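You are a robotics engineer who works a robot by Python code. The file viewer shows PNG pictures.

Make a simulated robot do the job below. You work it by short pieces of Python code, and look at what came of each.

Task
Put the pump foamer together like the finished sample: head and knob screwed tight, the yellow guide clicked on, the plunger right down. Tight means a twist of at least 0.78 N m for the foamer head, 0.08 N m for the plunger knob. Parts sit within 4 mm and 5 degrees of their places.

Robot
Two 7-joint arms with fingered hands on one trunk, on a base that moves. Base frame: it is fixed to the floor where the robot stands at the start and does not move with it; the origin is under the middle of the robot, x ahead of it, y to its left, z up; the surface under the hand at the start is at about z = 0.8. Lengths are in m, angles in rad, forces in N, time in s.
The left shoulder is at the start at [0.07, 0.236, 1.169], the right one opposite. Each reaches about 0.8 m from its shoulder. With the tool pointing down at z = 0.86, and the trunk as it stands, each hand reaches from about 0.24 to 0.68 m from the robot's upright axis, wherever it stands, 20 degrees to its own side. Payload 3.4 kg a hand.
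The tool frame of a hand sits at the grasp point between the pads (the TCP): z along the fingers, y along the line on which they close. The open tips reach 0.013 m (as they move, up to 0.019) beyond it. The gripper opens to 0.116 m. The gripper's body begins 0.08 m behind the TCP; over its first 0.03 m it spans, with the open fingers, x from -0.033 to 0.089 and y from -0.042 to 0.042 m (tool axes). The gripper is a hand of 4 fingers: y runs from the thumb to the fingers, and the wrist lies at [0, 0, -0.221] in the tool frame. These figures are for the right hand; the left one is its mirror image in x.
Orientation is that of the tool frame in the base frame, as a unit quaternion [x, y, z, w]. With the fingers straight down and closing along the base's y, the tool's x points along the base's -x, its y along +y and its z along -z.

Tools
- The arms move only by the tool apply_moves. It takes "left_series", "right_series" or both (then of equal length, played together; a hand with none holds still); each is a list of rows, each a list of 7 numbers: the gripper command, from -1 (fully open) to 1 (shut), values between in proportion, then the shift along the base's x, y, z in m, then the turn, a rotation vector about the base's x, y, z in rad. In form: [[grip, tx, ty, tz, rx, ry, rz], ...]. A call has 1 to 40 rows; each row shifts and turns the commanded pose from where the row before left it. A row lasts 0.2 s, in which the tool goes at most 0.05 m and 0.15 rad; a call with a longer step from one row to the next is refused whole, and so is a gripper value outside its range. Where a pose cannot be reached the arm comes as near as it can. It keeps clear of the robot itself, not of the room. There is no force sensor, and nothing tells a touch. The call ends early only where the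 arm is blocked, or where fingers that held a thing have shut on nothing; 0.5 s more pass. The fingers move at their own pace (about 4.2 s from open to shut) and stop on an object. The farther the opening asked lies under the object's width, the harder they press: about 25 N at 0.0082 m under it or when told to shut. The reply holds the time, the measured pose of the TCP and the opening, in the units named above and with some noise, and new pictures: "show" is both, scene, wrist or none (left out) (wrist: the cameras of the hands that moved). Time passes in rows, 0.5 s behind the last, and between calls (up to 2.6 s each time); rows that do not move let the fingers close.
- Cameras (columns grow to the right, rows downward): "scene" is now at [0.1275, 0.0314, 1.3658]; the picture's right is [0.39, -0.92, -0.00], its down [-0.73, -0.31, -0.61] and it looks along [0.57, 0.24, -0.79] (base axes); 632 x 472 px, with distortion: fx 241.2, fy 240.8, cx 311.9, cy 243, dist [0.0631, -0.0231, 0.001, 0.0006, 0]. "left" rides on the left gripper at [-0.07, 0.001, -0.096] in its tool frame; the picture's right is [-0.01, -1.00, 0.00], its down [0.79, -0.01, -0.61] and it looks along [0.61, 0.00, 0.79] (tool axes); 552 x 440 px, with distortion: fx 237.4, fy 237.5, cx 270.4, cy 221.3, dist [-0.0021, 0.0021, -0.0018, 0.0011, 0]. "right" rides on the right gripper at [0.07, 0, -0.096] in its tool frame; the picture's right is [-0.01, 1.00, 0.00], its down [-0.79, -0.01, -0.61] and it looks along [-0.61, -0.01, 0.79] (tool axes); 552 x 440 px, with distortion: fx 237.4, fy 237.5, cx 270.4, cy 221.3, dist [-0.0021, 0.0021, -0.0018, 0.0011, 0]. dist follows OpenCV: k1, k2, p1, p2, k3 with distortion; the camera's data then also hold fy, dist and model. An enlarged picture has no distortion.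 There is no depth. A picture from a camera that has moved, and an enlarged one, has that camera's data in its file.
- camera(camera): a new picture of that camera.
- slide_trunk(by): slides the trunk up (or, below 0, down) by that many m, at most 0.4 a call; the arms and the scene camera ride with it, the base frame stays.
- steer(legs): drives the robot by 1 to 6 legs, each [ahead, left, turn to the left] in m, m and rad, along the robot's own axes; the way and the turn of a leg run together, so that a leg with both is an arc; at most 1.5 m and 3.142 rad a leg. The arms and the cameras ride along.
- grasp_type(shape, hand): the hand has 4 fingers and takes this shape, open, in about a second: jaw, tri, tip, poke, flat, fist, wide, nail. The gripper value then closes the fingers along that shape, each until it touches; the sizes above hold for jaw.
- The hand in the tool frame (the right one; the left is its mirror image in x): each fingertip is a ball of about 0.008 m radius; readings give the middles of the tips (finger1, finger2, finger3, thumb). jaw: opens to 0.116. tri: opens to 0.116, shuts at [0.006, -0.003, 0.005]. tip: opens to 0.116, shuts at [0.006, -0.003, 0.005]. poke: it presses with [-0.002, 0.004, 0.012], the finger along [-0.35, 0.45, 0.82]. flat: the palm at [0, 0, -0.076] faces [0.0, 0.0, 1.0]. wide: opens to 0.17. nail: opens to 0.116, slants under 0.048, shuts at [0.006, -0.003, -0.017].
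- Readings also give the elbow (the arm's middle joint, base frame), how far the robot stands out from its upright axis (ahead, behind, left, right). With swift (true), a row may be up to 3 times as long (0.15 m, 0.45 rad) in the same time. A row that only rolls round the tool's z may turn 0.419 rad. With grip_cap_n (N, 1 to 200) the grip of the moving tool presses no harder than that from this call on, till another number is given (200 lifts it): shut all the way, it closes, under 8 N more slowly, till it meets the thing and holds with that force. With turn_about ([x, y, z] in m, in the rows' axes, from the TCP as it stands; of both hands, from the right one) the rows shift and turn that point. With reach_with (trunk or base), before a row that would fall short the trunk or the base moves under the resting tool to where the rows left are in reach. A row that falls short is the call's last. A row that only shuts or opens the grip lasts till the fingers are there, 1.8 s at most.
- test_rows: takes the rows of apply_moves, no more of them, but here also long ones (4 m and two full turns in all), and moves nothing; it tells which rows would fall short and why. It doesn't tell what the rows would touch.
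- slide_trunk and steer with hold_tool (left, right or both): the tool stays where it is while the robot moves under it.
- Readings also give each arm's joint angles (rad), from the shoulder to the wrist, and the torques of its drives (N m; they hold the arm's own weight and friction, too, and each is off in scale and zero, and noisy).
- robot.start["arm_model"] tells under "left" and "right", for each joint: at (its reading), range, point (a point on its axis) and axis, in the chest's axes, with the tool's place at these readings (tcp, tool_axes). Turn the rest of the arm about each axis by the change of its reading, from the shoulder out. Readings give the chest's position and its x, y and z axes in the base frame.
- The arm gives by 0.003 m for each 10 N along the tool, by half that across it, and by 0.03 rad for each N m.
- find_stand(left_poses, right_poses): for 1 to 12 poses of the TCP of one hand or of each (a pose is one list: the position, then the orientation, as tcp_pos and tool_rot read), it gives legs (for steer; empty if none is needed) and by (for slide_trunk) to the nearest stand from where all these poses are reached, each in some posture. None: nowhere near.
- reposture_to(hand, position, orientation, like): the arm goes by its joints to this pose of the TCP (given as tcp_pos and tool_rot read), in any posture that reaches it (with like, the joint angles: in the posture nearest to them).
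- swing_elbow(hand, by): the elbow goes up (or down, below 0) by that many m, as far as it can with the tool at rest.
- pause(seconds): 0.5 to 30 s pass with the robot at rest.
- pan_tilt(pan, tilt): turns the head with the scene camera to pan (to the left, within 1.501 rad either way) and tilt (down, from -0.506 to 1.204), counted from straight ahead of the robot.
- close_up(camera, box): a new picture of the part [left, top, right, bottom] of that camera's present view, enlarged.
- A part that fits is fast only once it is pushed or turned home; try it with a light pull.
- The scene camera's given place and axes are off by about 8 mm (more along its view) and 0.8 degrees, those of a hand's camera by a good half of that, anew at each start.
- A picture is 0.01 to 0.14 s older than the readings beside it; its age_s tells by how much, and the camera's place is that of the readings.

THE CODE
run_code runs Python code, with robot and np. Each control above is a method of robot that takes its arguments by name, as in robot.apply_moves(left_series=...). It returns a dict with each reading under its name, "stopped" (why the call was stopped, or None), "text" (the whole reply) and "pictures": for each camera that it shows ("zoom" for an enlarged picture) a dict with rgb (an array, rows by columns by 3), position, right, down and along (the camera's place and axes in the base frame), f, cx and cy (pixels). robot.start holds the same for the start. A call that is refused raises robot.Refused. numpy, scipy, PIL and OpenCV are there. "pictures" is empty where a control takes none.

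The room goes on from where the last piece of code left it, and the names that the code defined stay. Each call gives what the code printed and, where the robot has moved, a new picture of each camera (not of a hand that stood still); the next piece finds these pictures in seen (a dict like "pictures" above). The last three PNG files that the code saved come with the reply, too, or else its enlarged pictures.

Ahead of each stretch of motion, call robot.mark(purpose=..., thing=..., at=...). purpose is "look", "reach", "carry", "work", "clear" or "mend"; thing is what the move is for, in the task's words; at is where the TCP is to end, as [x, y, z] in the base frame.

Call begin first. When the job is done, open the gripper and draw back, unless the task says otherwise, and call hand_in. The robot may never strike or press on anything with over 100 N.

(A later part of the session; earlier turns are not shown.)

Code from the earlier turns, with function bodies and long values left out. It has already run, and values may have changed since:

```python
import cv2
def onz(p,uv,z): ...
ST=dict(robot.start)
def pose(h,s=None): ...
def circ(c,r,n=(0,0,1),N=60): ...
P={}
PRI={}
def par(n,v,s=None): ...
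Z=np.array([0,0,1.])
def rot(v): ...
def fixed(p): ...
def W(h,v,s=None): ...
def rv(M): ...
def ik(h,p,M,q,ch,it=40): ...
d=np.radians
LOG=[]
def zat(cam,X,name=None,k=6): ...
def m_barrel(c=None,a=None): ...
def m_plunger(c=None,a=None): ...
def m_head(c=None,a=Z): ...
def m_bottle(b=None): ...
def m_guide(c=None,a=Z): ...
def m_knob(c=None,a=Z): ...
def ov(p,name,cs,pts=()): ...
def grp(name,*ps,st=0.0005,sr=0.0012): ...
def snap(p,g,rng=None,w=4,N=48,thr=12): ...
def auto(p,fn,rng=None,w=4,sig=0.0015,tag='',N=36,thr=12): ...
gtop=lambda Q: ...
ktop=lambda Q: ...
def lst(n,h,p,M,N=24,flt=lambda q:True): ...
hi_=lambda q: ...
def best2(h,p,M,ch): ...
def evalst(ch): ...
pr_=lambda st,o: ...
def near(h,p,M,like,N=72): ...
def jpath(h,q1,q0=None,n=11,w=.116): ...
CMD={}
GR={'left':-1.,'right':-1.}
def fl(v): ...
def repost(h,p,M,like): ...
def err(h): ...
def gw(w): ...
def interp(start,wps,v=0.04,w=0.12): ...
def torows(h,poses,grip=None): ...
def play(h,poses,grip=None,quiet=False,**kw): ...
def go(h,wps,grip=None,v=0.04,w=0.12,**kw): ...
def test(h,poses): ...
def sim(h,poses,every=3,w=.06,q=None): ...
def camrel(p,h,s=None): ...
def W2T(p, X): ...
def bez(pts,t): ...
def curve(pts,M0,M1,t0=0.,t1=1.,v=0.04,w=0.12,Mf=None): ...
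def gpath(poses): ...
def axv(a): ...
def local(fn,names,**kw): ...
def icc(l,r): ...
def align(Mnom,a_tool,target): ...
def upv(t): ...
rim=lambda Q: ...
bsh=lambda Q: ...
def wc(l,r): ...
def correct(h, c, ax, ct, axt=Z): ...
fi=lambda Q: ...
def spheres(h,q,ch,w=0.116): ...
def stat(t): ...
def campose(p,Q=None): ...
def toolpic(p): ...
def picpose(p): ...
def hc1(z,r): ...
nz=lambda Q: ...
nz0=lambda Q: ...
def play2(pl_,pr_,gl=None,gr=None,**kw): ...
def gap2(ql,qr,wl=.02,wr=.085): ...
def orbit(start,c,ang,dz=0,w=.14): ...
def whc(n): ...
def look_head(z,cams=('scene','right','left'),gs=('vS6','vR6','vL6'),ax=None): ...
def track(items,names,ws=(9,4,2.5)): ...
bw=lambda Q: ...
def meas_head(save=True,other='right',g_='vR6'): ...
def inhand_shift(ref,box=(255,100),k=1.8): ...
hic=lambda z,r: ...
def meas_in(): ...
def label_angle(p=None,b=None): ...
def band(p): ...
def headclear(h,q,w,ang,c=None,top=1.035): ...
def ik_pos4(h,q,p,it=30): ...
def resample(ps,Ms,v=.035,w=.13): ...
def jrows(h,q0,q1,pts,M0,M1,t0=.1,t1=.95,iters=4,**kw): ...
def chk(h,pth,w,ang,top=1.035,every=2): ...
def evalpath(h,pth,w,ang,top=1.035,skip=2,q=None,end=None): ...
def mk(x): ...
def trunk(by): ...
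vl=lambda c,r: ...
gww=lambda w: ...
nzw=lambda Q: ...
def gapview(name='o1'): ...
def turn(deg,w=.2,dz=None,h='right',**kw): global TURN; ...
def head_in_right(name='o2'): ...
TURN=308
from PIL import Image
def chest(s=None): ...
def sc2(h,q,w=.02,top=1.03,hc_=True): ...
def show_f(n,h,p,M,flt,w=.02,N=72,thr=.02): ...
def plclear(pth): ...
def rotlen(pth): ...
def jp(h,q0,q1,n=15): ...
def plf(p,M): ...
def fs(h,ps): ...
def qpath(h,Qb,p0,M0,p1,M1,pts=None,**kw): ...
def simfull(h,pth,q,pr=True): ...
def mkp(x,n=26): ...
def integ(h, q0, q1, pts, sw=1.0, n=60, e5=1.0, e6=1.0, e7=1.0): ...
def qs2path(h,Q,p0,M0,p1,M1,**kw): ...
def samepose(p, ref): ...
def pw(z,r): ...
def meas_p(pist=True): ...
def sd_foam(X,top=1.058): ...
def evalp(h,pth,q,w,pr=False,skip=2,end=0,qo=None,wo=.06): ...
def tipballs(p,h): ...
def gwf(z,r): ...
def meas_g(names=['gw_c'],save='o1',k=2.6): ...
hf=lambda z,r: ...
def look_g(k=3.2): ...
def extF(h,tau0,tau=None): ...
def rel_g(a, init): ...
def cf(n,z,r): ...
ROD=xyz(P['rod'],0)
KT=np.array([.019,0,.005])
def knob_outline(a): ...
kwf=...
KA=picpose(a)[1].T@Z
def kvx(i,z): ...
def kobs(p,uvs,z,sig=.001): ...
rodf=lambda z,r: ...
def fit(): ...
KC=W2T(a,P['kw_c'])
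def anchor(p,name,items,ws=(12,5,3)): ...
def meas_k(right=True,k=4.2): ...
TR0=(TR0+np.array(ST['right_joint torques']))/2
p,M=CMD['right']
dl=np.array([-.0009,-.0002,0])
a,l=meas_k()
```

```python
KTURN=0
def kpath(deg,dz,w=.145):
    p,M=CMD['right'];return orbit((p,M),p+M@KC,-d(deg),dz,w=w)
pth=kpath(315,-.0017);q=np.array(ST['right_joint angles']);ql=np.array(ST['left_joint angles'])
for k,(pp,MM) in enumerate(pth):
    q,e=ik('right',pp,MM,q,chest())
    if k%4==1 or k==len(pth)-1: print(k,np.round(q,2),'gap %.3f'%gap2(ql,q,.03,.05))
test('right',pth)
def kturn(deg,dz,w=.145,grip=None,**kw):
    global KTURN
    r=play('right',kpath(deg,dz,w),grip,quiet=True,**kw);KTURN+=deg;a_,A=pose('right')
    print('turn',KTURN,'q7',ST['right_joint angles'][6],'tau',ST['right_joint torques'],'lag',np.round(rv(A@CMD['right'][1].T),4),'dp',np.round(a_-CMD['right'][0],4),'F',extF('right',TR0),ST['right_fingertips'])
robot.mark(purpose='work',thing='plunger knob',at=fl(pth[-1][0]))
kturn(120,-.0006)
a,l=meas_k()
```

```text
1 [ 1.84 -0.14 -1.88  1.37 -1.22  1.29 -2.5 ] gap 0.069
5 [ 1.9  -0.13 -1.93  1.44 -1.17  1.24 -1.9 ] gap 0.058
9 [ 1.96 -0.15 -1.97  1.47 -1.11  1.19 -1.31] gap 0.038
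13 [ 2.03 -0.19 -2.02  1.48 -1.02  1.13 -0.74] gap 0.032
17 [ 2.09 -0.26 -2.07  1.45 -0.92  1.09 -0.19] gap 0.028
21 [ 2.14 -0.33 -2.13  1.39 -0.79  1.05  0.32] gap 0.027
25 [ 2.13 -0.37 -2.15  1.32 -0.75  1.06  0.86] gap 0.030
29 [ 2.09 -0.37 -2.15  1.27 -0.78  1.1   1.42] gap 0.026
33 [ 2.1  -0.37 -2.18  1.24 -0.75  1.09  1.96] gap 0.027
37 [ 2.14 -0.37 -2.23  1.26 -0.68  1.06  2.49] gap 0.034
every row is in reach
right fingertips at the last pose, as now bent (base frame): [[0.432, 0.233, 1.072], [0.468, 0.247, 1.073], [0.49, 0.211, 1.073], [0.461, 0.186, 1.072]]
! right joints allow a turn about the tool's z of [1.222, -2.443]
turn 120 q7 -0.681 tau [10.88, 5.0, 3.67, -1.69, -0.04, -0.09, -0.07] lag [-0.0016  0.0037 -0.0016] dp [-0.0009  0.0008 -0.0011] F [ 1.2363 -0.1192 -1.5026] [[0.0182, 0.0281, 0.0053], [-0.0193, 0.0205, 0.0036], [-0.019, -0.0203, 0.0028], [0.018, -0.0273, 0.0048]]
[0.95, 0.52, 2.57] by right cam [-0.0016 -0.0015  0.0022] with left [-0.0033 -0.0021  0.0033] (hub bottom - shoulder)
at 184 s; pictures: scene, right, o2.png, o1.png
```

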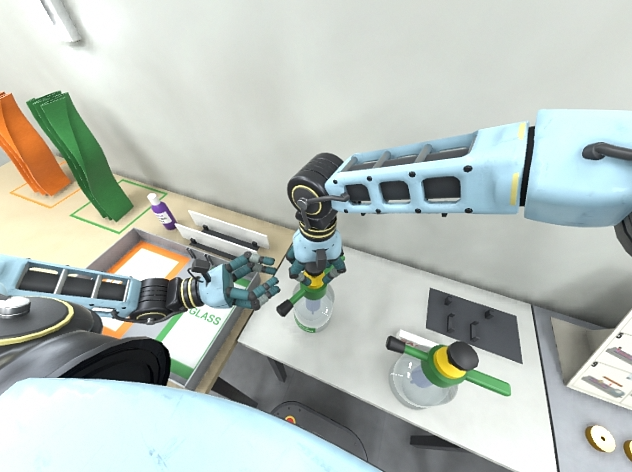

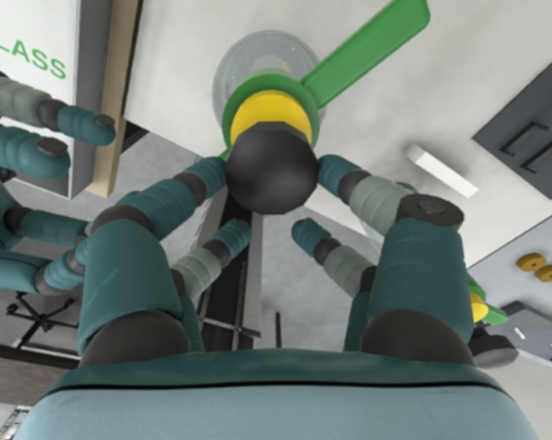

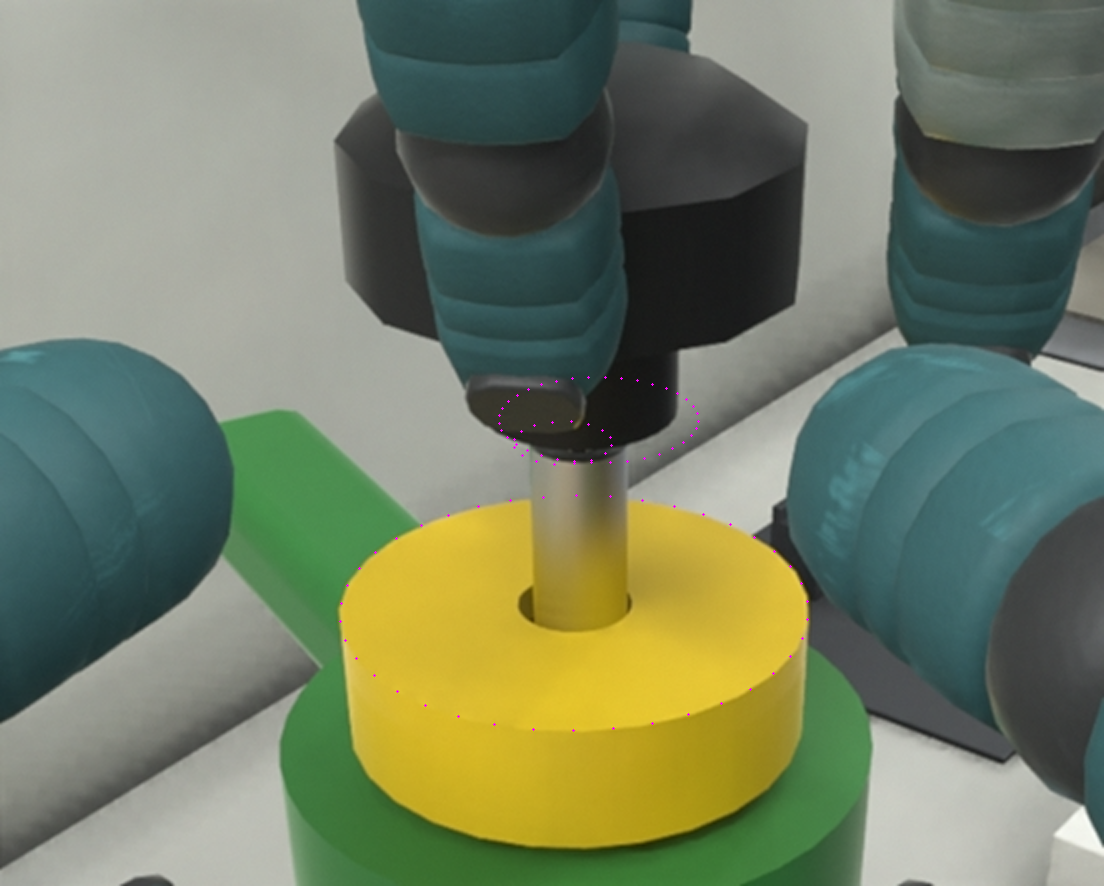

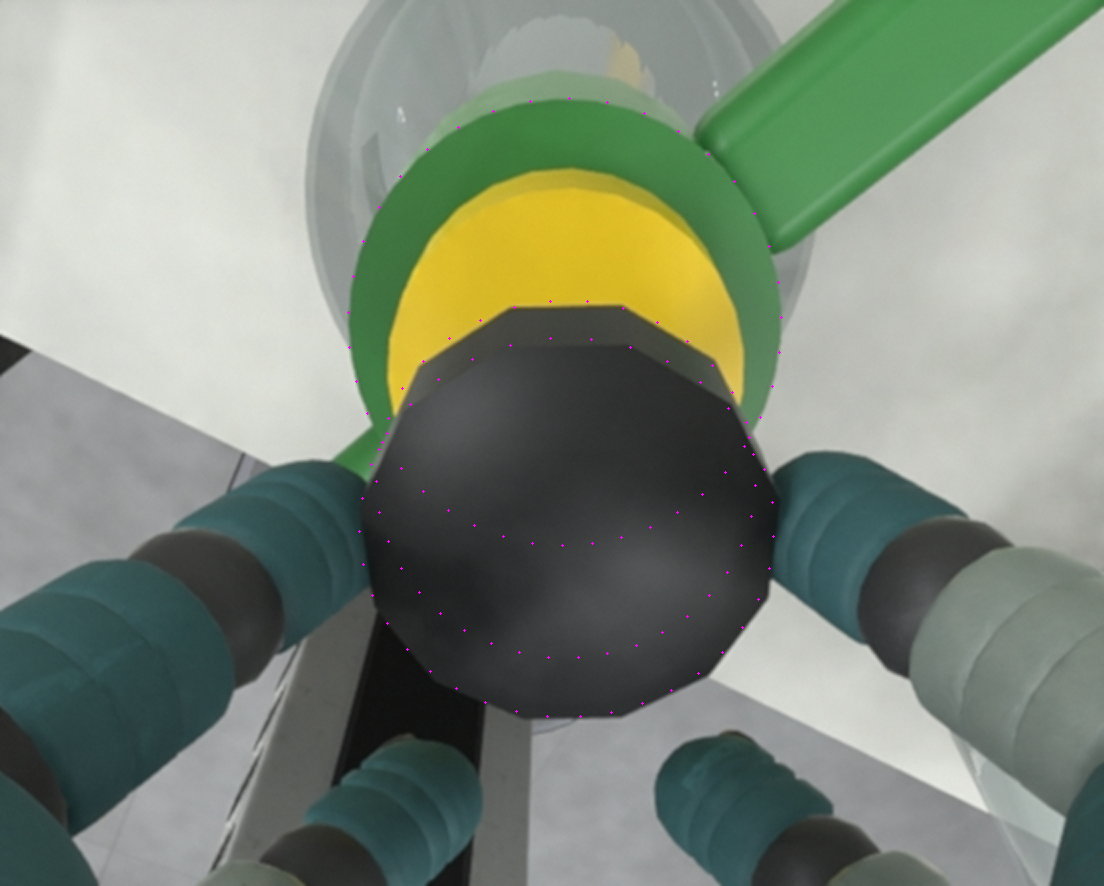

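```python
print(TURN)
for L in LOG:
    if 55<L['time_s']<112 and 'right_tcp_pos' in L: print(L['time_s'],np.round(L['right_tcp_pos'],4),L['right_joint angles'][6],L['right_joint torques'][6],L['right_width'],'| L',np.round(L['left_tcp_pos'],4),L['left_joint angles'][6],L['left_joint torques'][6],L['left_width'])
l2=zat('left',ROD+1.045*Z,'l2',k=6)
```

```text
435
55.4 [ 0.5225 -0.0006  1.1389] -2.178 -0.12 0.0844 | L [0.5081 0.2513 1.0417] 2.953 0.0 0.0161
57.6 [ 0.5225 -0.0008  1.1384] -2.18 -0.04 0.0844 | L [0.5087 0.247  1.0143] 2.915 -0.03 0.0161
58.1 [ 0.5222 -0.0011  1.1385] -2.18 -0.09 0.0844 | L [0.5088 0.247  1.014 ] 2.915 -0.05 0.0162
61.6 [ 0.5227 -0.0028  1.1398] -2.18 -0.05 0.0844 | L [0.4877 0.1516 1.0118] 1.641 -0.03 0.016
65.9 [ 0.5227 -0.003   1.1398] -2.18 -0.05 0.0844 | L [0.3837 0.2059 1.0105] -0.356 -0.01 0.0163
69.9 [ 0.5226 -0.0026  1.1398] -2.178 -0.08 0.0844 | L [0.4805 0.2708 1.0111] -2.845 -0.02 0.0163
71.1 [ 0.5226 -0.0024  1.1399] -2.178 -0.08 0.0844 | L [0.4822 0.2686 1.011 ] -2.843 -0.02 0.0414
72.8 [ 0.5231 -0.0017  1.2178] -2.187 -0.02 0.0844 | L [0.4813 0.27   1.0888] -2.845 0.01 0.0406
78.7 [0.4461 0.2066 1.0743] -2.545 -0.09 0.0996 | L [0.3549 0.2185 0.8894] -2.398 -0.05 0.116
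79.6 [0.446  0.2067 1.0743] -2.545 -0.08 0.0996 | L [0.3548 0.2185 0.8894] -2.398 0.0 0.1698
81.5 [0.446  0.2067 1.0743] -2.545 -0.11 0.0996 | L [0.4473 0.2089 0.873 ] -2.36 -0.03 0.1307
82.7 [0.4459 0.2066 1.0744] -2.545 -0.1 0.0996 | L [0.4453 0.2084 0.8713] -2.361 0.03 0.1054
83.4 [0.446  0.2066 1.0743] -2.545 -0.04 0.0996 | L [0.4453 0.2085 0.8713] -2.361 0.02 0.1035
84.6 [0.4478 0.2076 1.0338] -2.466 -0.04 0.0996 | L [0.4454 0.2087 0.8713] -2.361 0.05 0.1035
85.6 [0.4474 0.2104 1.0117] -2.454 0.01 0.0996 | L [0.4455 0.2087 0.8713] -2.36 0.03 0.1035
90.2 [0.4494 0.2099 1.0098] 1.456 -0.06 0.0997 | L [0.4459 0.2095 0.8713] -2.356 -0.04 0.1033
92.4 [0.4491 0.2103 1.0096] 2.325 0.04 0.0999 | L [0.4462 0.2093 0.8712] -2.361 0.01 0.1033
93.6 [0.4479 0.2092 1.0093] 2.63 0.04 0.0991 | L [0.4463 0.2092 0.8713] -2.363 0.02 0.1033
94.8 [0.4479 0.2095 1.0088] 2.892 -0.04 0.0999 | L [0.4462 0.2092 0.8712] -2.361 0.06 0.1033
97.5 [0.4478 0.2105 1.0332] -0.204 -0.06 0.0996 | L [0.4459 0.2093 0.8712] -2.363 0.02 0.1033
98.5 [0.4474 0.2083 1.0068] -0.197 -0.04 0.0996 | L [0.4458 0.2092 0.8712] -2.363 0.03 0.1033
99.5 [0.4472 0.2078 1.0067] 0.052 0.02 0.0997 | L [0.446  0.2093 0.8712] -2.361 -0.01 0.1032
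100.6 [0.4467 0.2088 1.0081] 0.257 -0.07 0.0997 | L [0.4461 0.2092 0.8712] -2.361 0.02 0.1032
101.6 [0.4476 0.2099 1.007 ] 0.431 0.03 0.0997 | L [0.4462 0.2092 0.8712] -2.361 0.04 0.1032
102.5 [0.4475 0.2104 1.0075] 0.597 0.02 0.0997 | L [0.4462 0.2092 0.8712] -2.361 0.04 0.1032
103.3 [0.4483 0.2097 1.0082] 0.775 -0.03 0.0998 | L [0.4462 0.2092 0.8712] -2.361 0.06 0.1032
104.2 [0.449  0.2087 1.0056] 0.949 -0.07 0.1002 | L [0.4462 0.2091 0.8712] -2.363 0.02 0.1033
105.8 [0.4473 0.2104 1.0067] 1.4 -0.04 0.0999 | L [0.4459 0.209  0.8713] -2.363 0.08 0.1033
107.0 [0.4468 0.2108 1.0061] 1.606 0.01 0.0999 | L [0.446  0.2093 0.8695] -2.365 0.09 0.1033
108.1 [0.4465 0.2104 1.006 ] 1.803 0.37 0.0995 | L [0.4461 0.2089 0.8697] -2.361 0.27 0.1033
108.9 [0.4471 0.2106 1.0062] 1.861 0.68 0.1001 | L [0.4463 0.209  0.8696] -2.358 0.26 0.1032
109.8 [0.4467 0.2107 1.0061] 1.925 0.94 0.1001 | L [0.446  0.2089 0.8695] -2.347 0.22 0.1032
110.8 [0.4467 0.2103 1.006 ] 1.963 1.19 0.0996 | L [0.4457 0.209  0.8696] -2.349 0.24 0.1032
111.9 [0.4479 0.2113 1.0404] 1.885 -0.11 0.1007 | L [0.446  0.2097 0.8695] -2.368 -0.01 0.1032
at 184 s; pictures: l2.png
```

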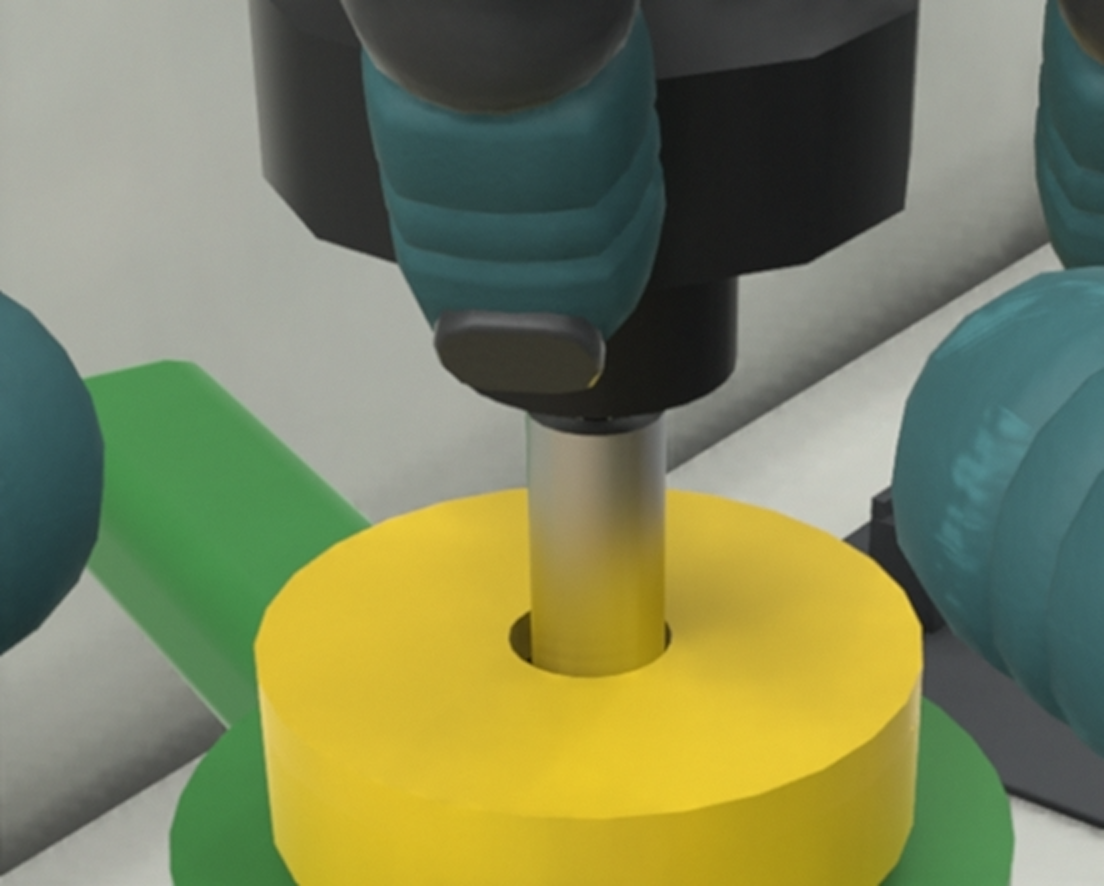

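```python
p,M=CMD['right'];pth=[(p-.0015*Z,M)]+[(x-.0015*Z,M_) for x,M_ in kpath(55,-.0018)]
play('right',pth,gw(.033),grip_cap_n=14);KTURN+=55
print(extF('right',TR0),ST['right_fingertips'])
l3=zat('left',ROD+1.045*Z,'l3',k=6);a=zat('right',W('right',KT+[.01,0,0]),'a',k=2.2)
```

```text
! right joints allow a turn about the tool's z of [1.047, -3.316]
t 185.7 right p [0.4276 0.2116 1.0764] T [0.4701 0.0814 1.0764] z [-0.002 -0.002 -1.   ] x [ 0.989 -0.146 -0.002] w 0.0353 
   q [2.025, -0.264, -2.019, 1.408, -0.991, 1.138, 0.284] elbT [ 0.404 -0.196  1.413] tau [8.26, 3.91, 2.69, -1.27, -0.01, 0.0, -0.07]
  err right [-0.0009 -0.0008  0.0014] [-0.0018  0.0021  0.0021] chest z 1.3097
  clr sam 0.169 tab 0.336 roo 0.230 bot 0.143 bod 0.094
[ 1.0132 -0.2585 -7.6926] [[0.0182, 0.0281, 0.0053], [-0.0187, 0.0178, 0.0027], [-0.0183, -0.0175, 0.0034], [0.0174, -0.0263, 0.0044]]
at 186 s; pictures: scene, right, left, l3.png, a.png
```

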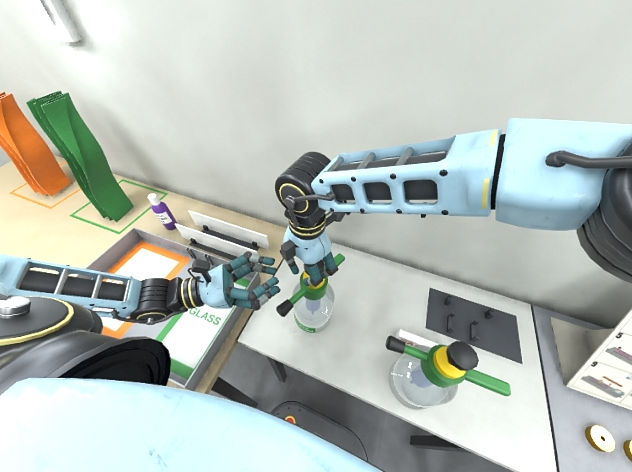

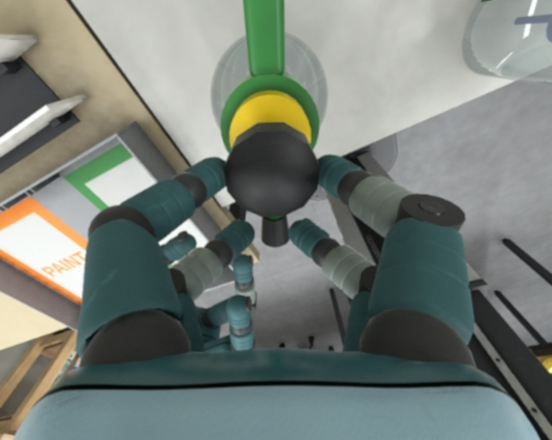

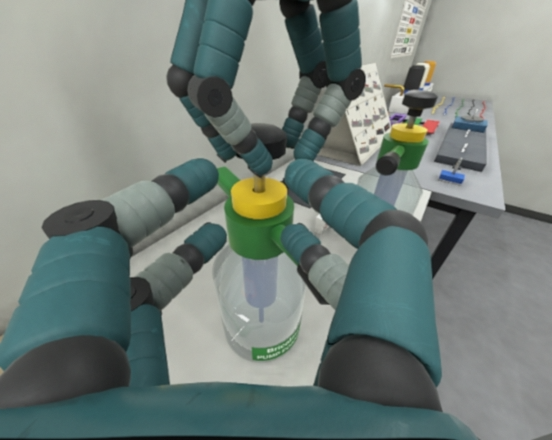

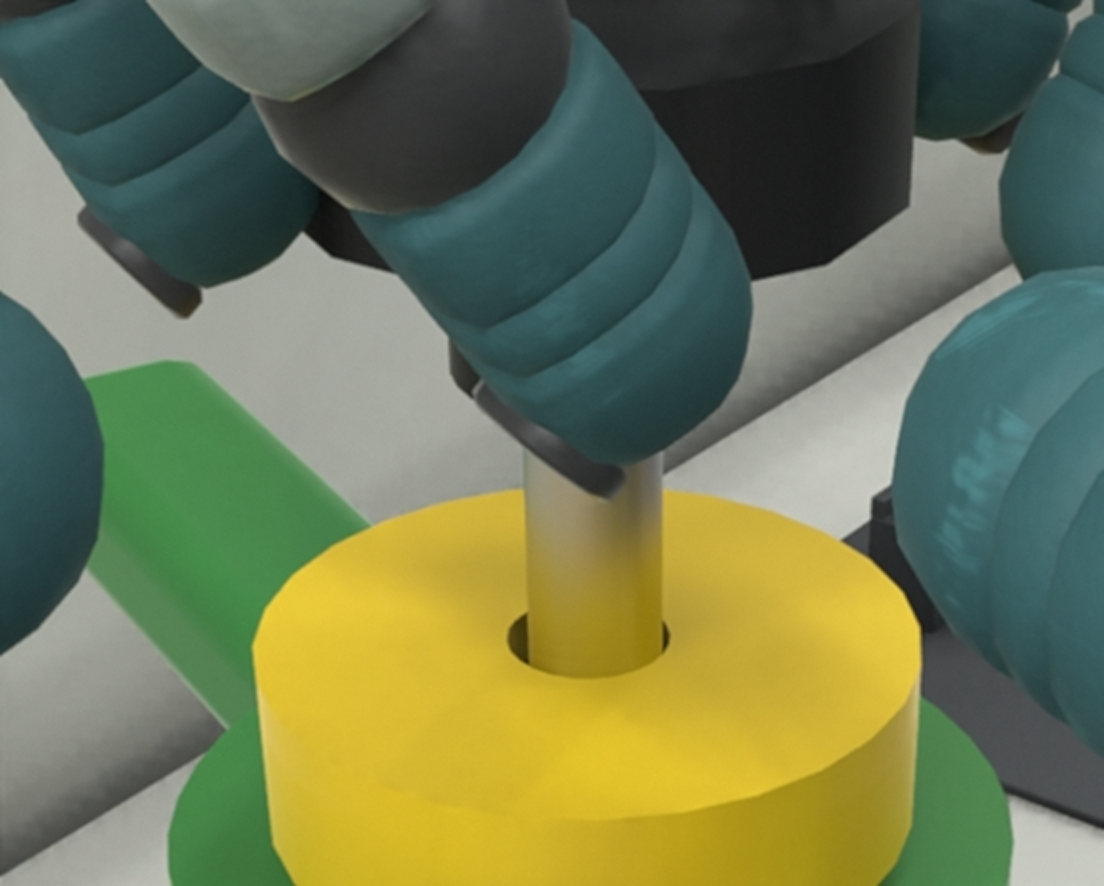

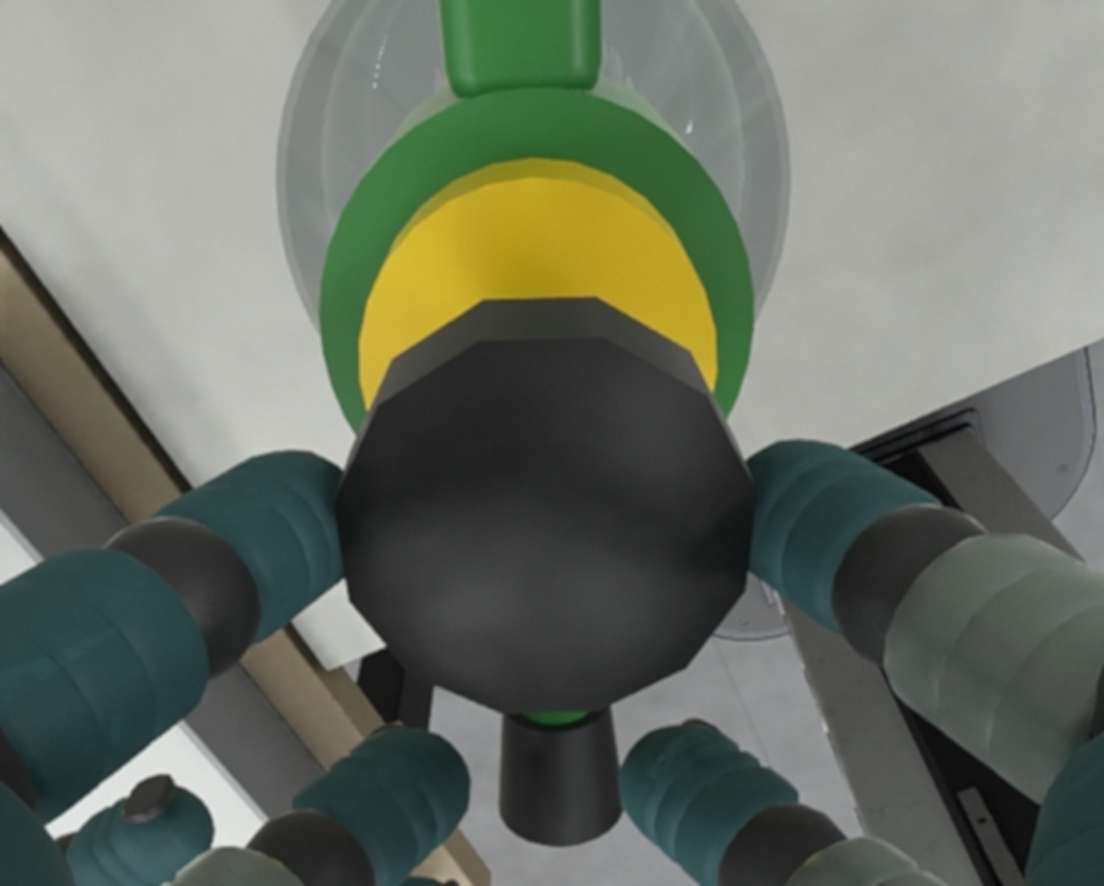

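```python
kturn(29,-.0005)
l4=zat('left',ROD+1.045*Z,'l4',k=6)
def prof(p):
    g=p['rgb'].astype(float).mean(2);return g
print(l2['cx'],l2['cy'],l4['cx'],l4['cy'])
Image.fromarray(np.hstack([cv2.resize(x['rgb'][150:350,220:380],None,fx=4,fy=4,interpolation=cv2.INTER_CUBIC) for x in(l2,l4)])).save('c.png')
```

```text
! right joints allow a turn about the tool's z of [1.222, -3.84]
turn 204 q7 0.782 tau [8.76, 3.61, 2.48, -0.99, 0.07, -0.08, -0.05] lag [-0.0013 -0.0038  0.0027] dp [-0.0001 -0.0008  0.001 ] F [ 0.7349 -0.0972 -7.7464] [[0.0182, 0.0281, 0.0053], [-0.0185, 0.0153, 0.0026], [-0.0192, -0.0155, 0.0017], [0.019, -0.0273, 0.0035]]
362.5 507.9 362.5 507.9
at 187 s; pictures: scene, right, left, l4.png, c.png
```

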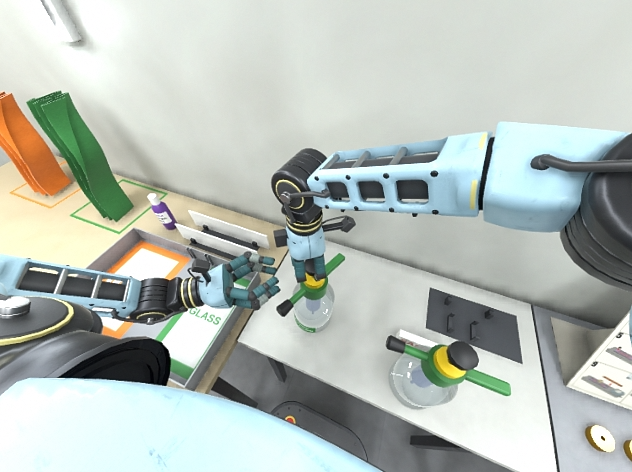

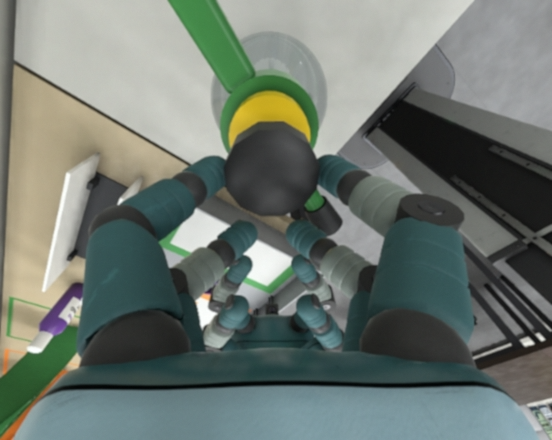

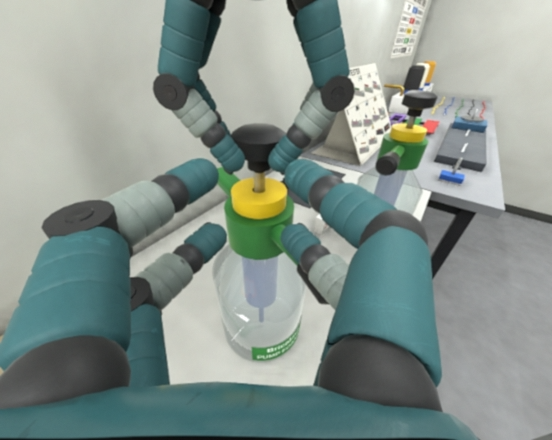

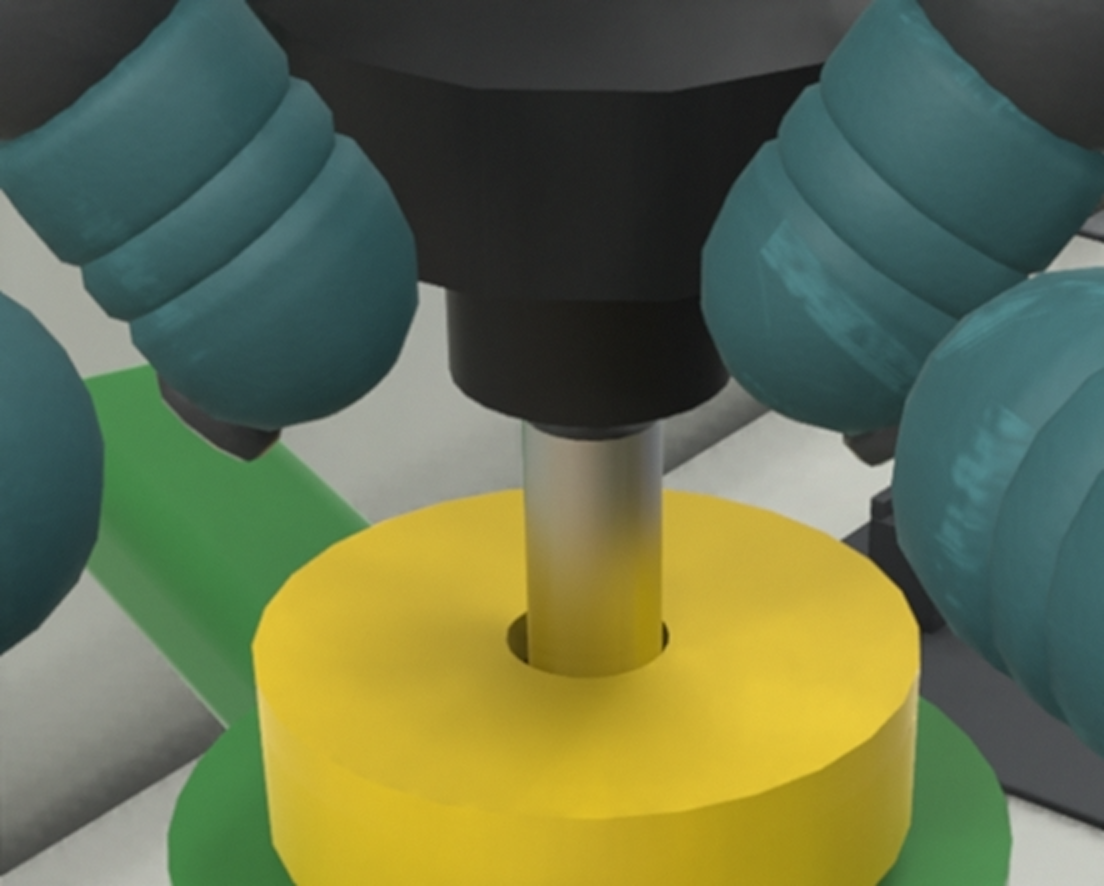

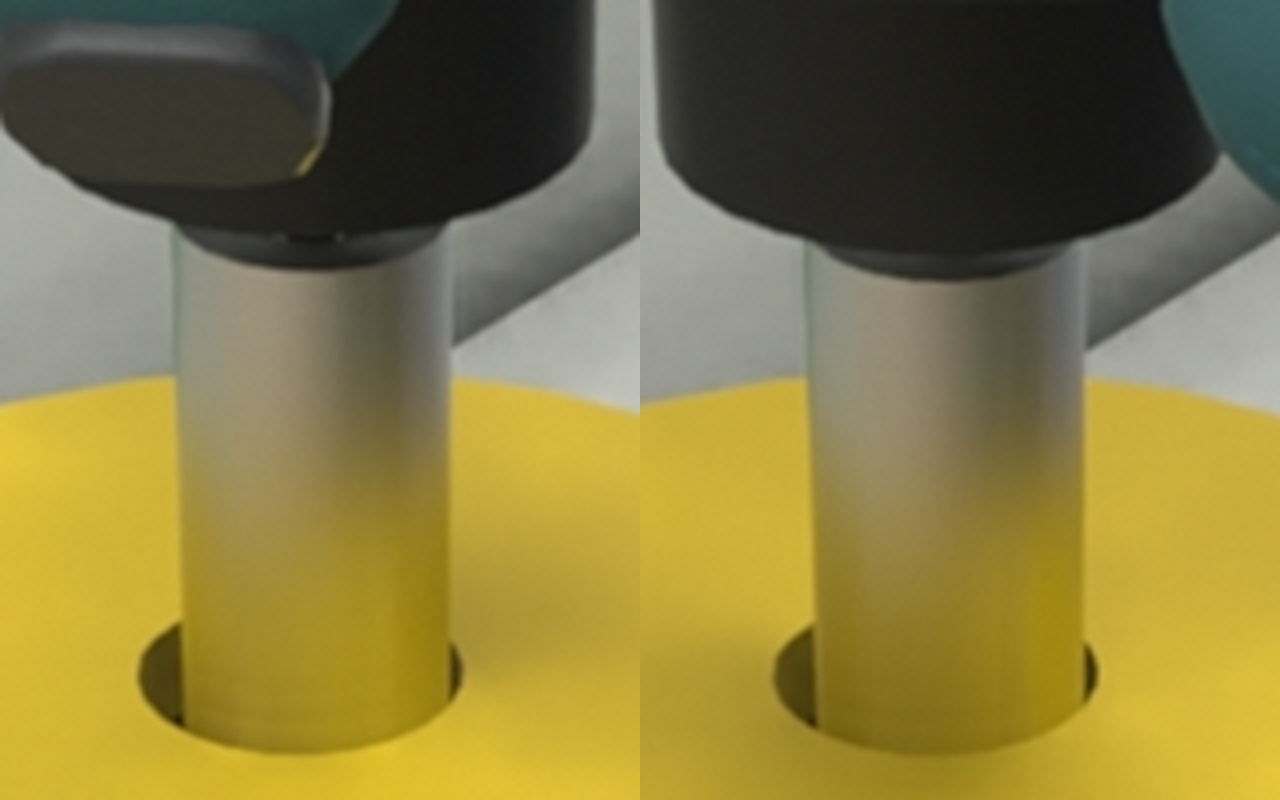

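```python
import os,glob
print(os.getcwd(),sorted(glob.glob('*.png'))[-30:])
print({k:v for k,v in l4.items() if k not in('rgb','_R')})
```

```text
/workdir/runs/start0 ['b1.png', 'b2.png', 'b3.png', 'c.png', 'd1.png', 'd2.png', 'd3.png', 'e1.png', 'e2.png', 'l2.png', 'l3.png', 'l4.png', 'm1.png', 'm2.png', 'm3.png', 'o1.png', 'o2.png', 'o3.png', 's.png', 'sa.png', 'sm.png', 'z1.png', 'z2.png', 'z3.png', 'z4.png', 'z5.png', 'z6.png', 'z7.png', 'z8.png', 'z9.png']
{'position': array([0.2985, 0.3234, 1.1377]), 'right': array([-0.6097, -0.7926,  0.0103]), 'down': array([-0.4863,  0.3638, -0.7945]), 'along': array([ 0.6259, -0.4893, -0.6072]), 'f': 1424.7, 'cx': 362.5, 'cy': 507.9, 'age_s': 0.045, 'reply': {'stopped': None, 'text': '6.00 times; it has an f, cx and cy of its own', '6.00 times; it has an f, cx and cy of its own': ''}, 'cam': 'left'}
at 187 s; pictures: none, as the robot has not moved
```

```python
test('right',kpath(120,-.0005))
kturn(120,-.0005)
def gapshot(prev,name='c'):
    x=zat('left',ROD+1.045*Z,None,k=6);im=[cv2.resize(y['rgb'][150:350,220:380],None,fx=4,fy=4,interpolation=cv2.INTER_CUBIC) for y in(prev,x)]
    Image.fromarray((255*(np.hstack(im)/255.)**.6).astype(np.uint8)).save(name+'.png');print(x['cx'],x['cy']);return x
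l5=gapshot(l4);a=zat('right',W('right',KT+[.01,0,0]),'a',k=2.2);print(ST['right_joint angles'])
```

```text
every row is in reach
right fingertips at the last pose, as now bent (base frame): [[0.436, 0.235, 1.068], [0.476, 0.238, 1.071], [0.487, 0.21, 1.071], [0.457, 0.184, 1.069]]
! right joints allow a turn about the tool's z of [0.175, -5.76]
turn 324 q7 2.752 tau [9.0, 2.98, 2.45, -1.56, -0.06, -0.06, -0.03] lag [-0.0024  0.0016 -0.0023] dp [-0.0009 -0.0015  0.0009] F [ 1.2759 -0.0122 -7.3852] [[0.0189, 0.0271, 0.0043], [-0.0194, 0.0158, 0.002], [-0.019, -0.0161, 0.0024], [0.0179, -0.0272, 0.0049]]
362.5 507.9
[2.025, -0.281, -2.094, 1.292, -0.911, 1.14, 2.752]
at 191 s; pictures: scene, right, left, c.png, a.png
```

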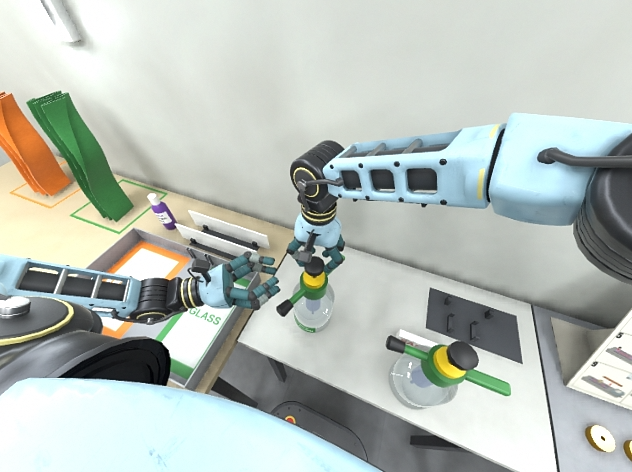

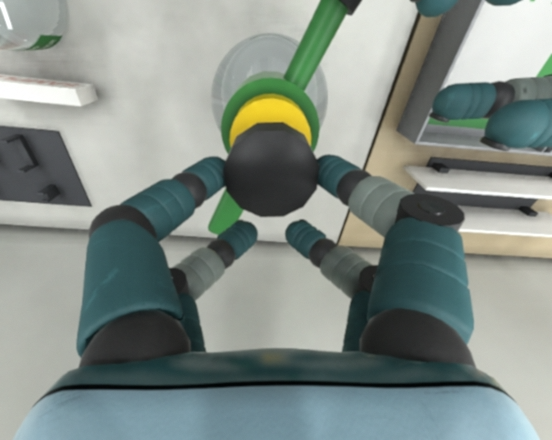

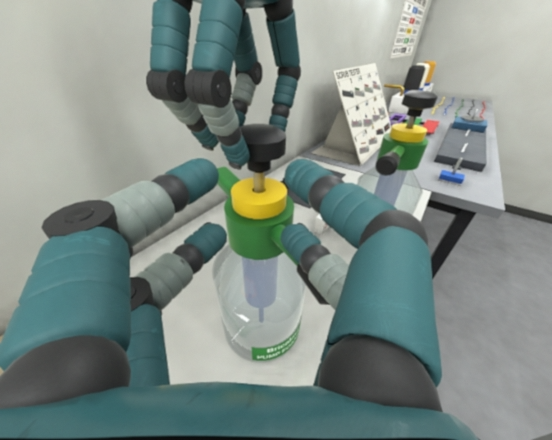

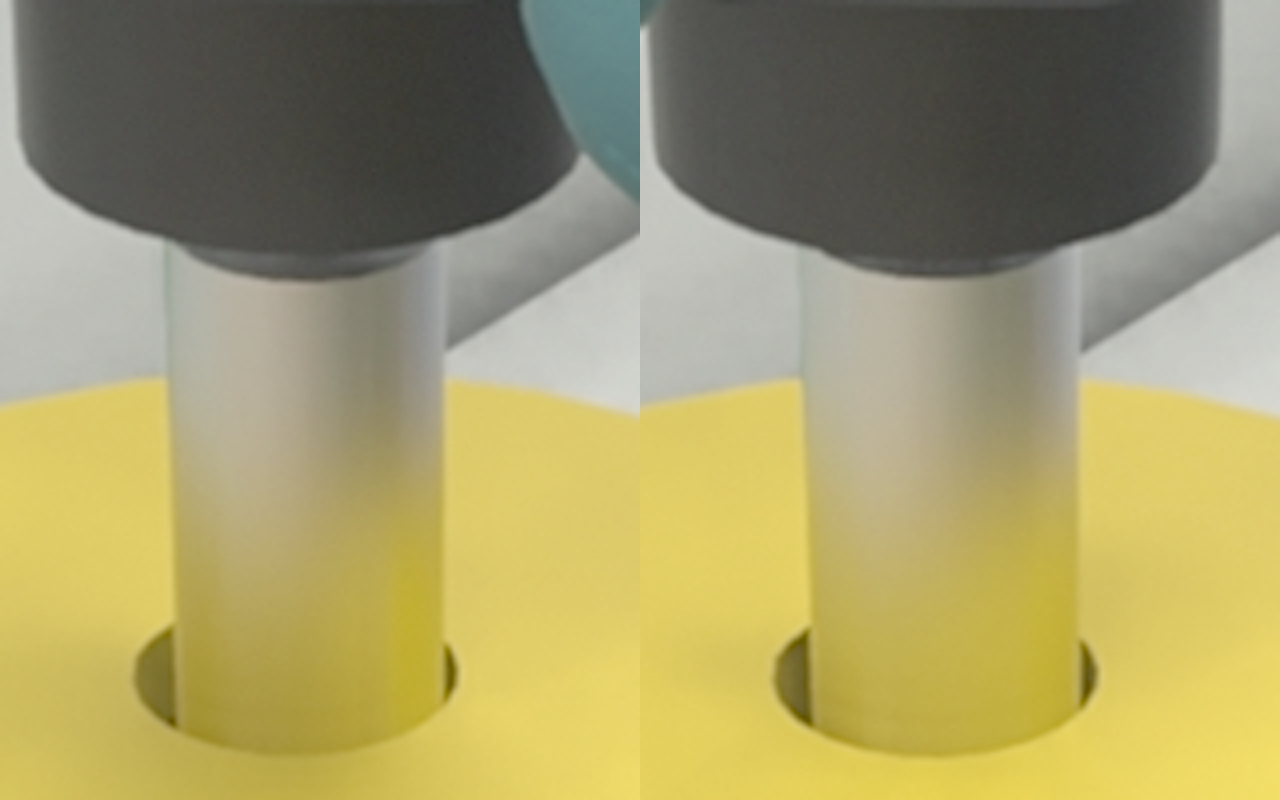

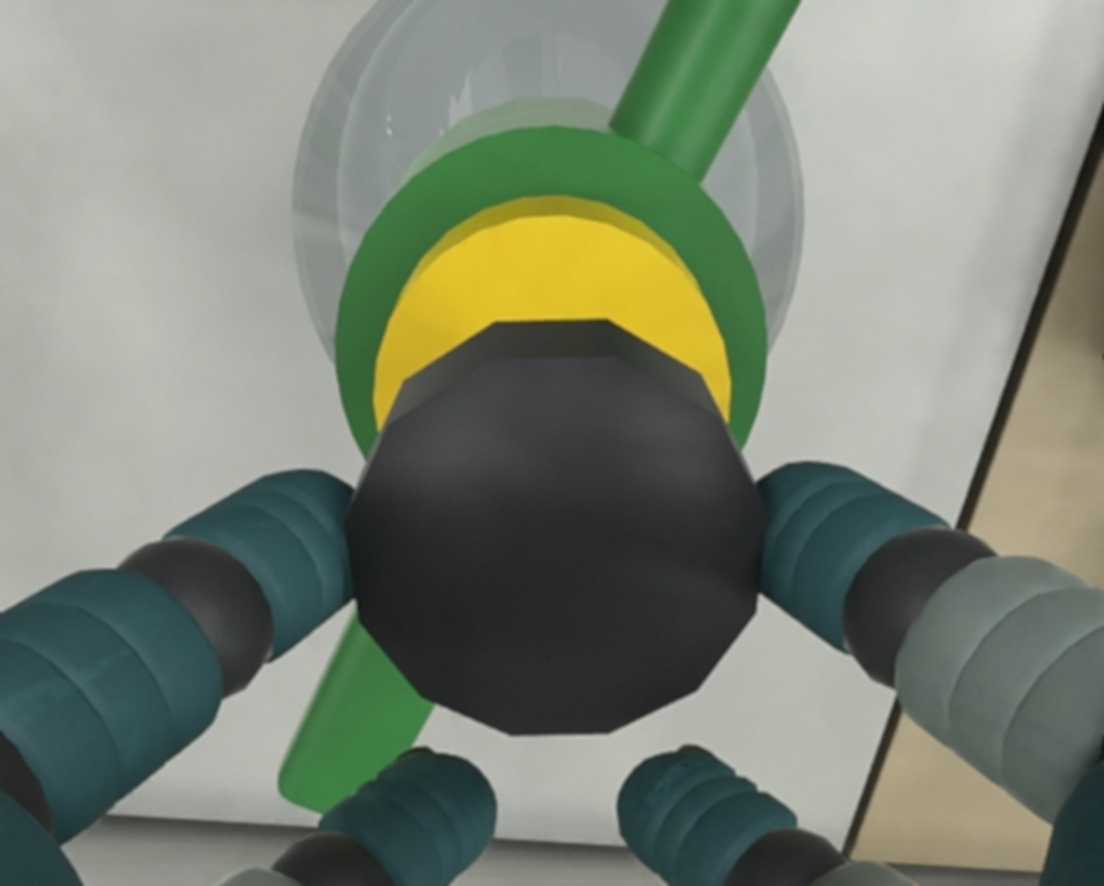

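```python
def knob_in_hand(save=None):
    a=zat('right',W('right',KT+[.01,0,0]),None,k=2.2);pp,A=picpose(a)
    par('kw_c',pp+A@KT-.0205*Z,.01);P['kw_t']=np.zeros(2)
    # outline of the dark knob against the yellow guide (near side) and the far side
    g=a['rgb'].astype(np.float32);mx=g.max(2);mn=g.min(2);m=((mx<115)&(mx-mn<14)).astype(np.uint8);m=cv2.morphologyEx(m,cv2.MORPH_OPEN,np.ones((5,5),np.uint8))
    e=track([(a,kwf('k_top','k_R'),[(-160,-20)],.002),(a,kwf('k_lo','k_R'),[(30,150)],.002)],['kw_c'],(12,6,5))
    uv=snap(a,kwf('k_lo','k_R')(P),[(35,145)],5,180,8);X=np.array([onz(fixed(a),u,P['kw_c'][2]+P['k_lo']) for u in uv]).reshape(-1,3)-P['kw_c'];v=X@A
    th=np.arctan2(v[:,1],v[:,0]);r=np.hypot(v[:,0],v[:,1]);co=np.linalg.lstsq(np.c_[np.ones_like(th),np.cos(th),np.sin(th),np.cos(12*th),np.sin(12*th)],r,rcond=None)[0]
    ang=np.degrees(np.arctan2(-co[4],-co[3]))/12;c=W2T(a,P['kw_c'])
    print('knob in tool',c,'flat turned cw by %.1f deg'%ang,'amp %.4f'%np.hypot(co[3],co[4]),e)
    if save: ov(a,save,m_knob(P['kw_c'])[1:])
    return c,ang
c,ang=knob_in_hand()
CK=(CMD['right'][0]+CMD['right'][1]@KC)*[1,1,0];print(CK,CMD['right'][0])
def ease(start,c,deg,z0,z1,w):
    p,M=start;tot=abs(d(deg));n=int(np.ceil(tot/w+1));st=np.r_[.5,np.ones(n-2),.5];s=np.cumsum(st)/st.sum()
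    return [(c+rot([0,0,-d(deg)*t])@(p-c)+(z0+(z1-z0)*t)*Z,rot([0,0,-d(deg)*t])@M) for t in s]
p,M=CMD['right'];pu=p+.003*Z
back=ease((pu,M),CK,-330+ang,.0005,.002,.4);test('right',[(pu,M)]+back)
play('right',[(pu,M),(pu,M)],[GR['right'],gw(.055)]);print(ST['right_fingertips'])
if ST['right_width']>.052:
    play('right',back,swift=True)
    c,ang=knob_in_hand('o1');l6=gapshot(l5)
```

```text
knob in tool [ 0.0185 -0.0002  0.0245] flat turned cw by -0.6 deg amp 0.0003 0.91
[0.4472 0.2097 0.    ] [0.4647 0.217  1.074 ]
every row is in reach
right fingertips at the last pose, as now bent (base frame): [[0.45, 0.236, 1.073], [0.486, 0.22, 1.076], [0.483, 0.189, 1.076], [0.444, 0.182, 1.073]]
! right joints allow a turn about the tool's z of [0.175, -5.76]
t 192.4 right p [0.4633 0.2157 1.0754] T [0.5055 0.0752 1.0754] z [ 0.  0. -1.] x [-0.925 -0.381 -0.   ] w 0.0547 
   q [2.03, -0.279, -2.093, 1.299, -0.911, 1.138, 2.758] elbT [ 0.406 -0.193  1.41 ] tau [11.34, 5.02, 4.01, -2.57, -0.07, -0.01, -0.07]
  err right [-0.0014 -0.0013 -0.0016] [ 0.      0.     -0.0023] chest z 1.3093
  clr sam 0.162 tab 0.335 roo 0.219 bot 0.142 bod 0.093
[[0.0189, 0.0361, 0.0038], [-0.0196, 0.0356, 0.004], [-0.0196, -0.0349, 0.0039], [0.0181, -0.0362, 0.0049]]
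! right joints allow a turn about the tool's z of [6.109, 0.0]
t 196.2 right p [0.4662 0.2071 1.078 ] T [0.5058 0.0661 1.078 ] z [ 0.002 -0.    -1.   ] x [-0.993  0.118 -0.002] w 0.055 
   q [1.669, -0.122, -1.702, 1.342, -1.447, 1.454, -2.873] elbT [ 0.436 -0.235  1.333] tau [12.15, 1.34, 5.52, -0.39, -0.05, 0.04, -0.11]
  err right [ 0.0002 -0.0004 -0.001 ] [-0.0001 -0.002   0.0015] chest z 1.311
  clr sam 0.159 tab 0.338 roo 0.223 bot 0.145 bod 0.136
knob in tool [ 0.0185 -0.0004  0.0275] flat turned cw by 0.4 deg amp 0.0003 0.81
362.5 507.9
at 196 s; pictures: scene, right, left, o1.png, c.png
```

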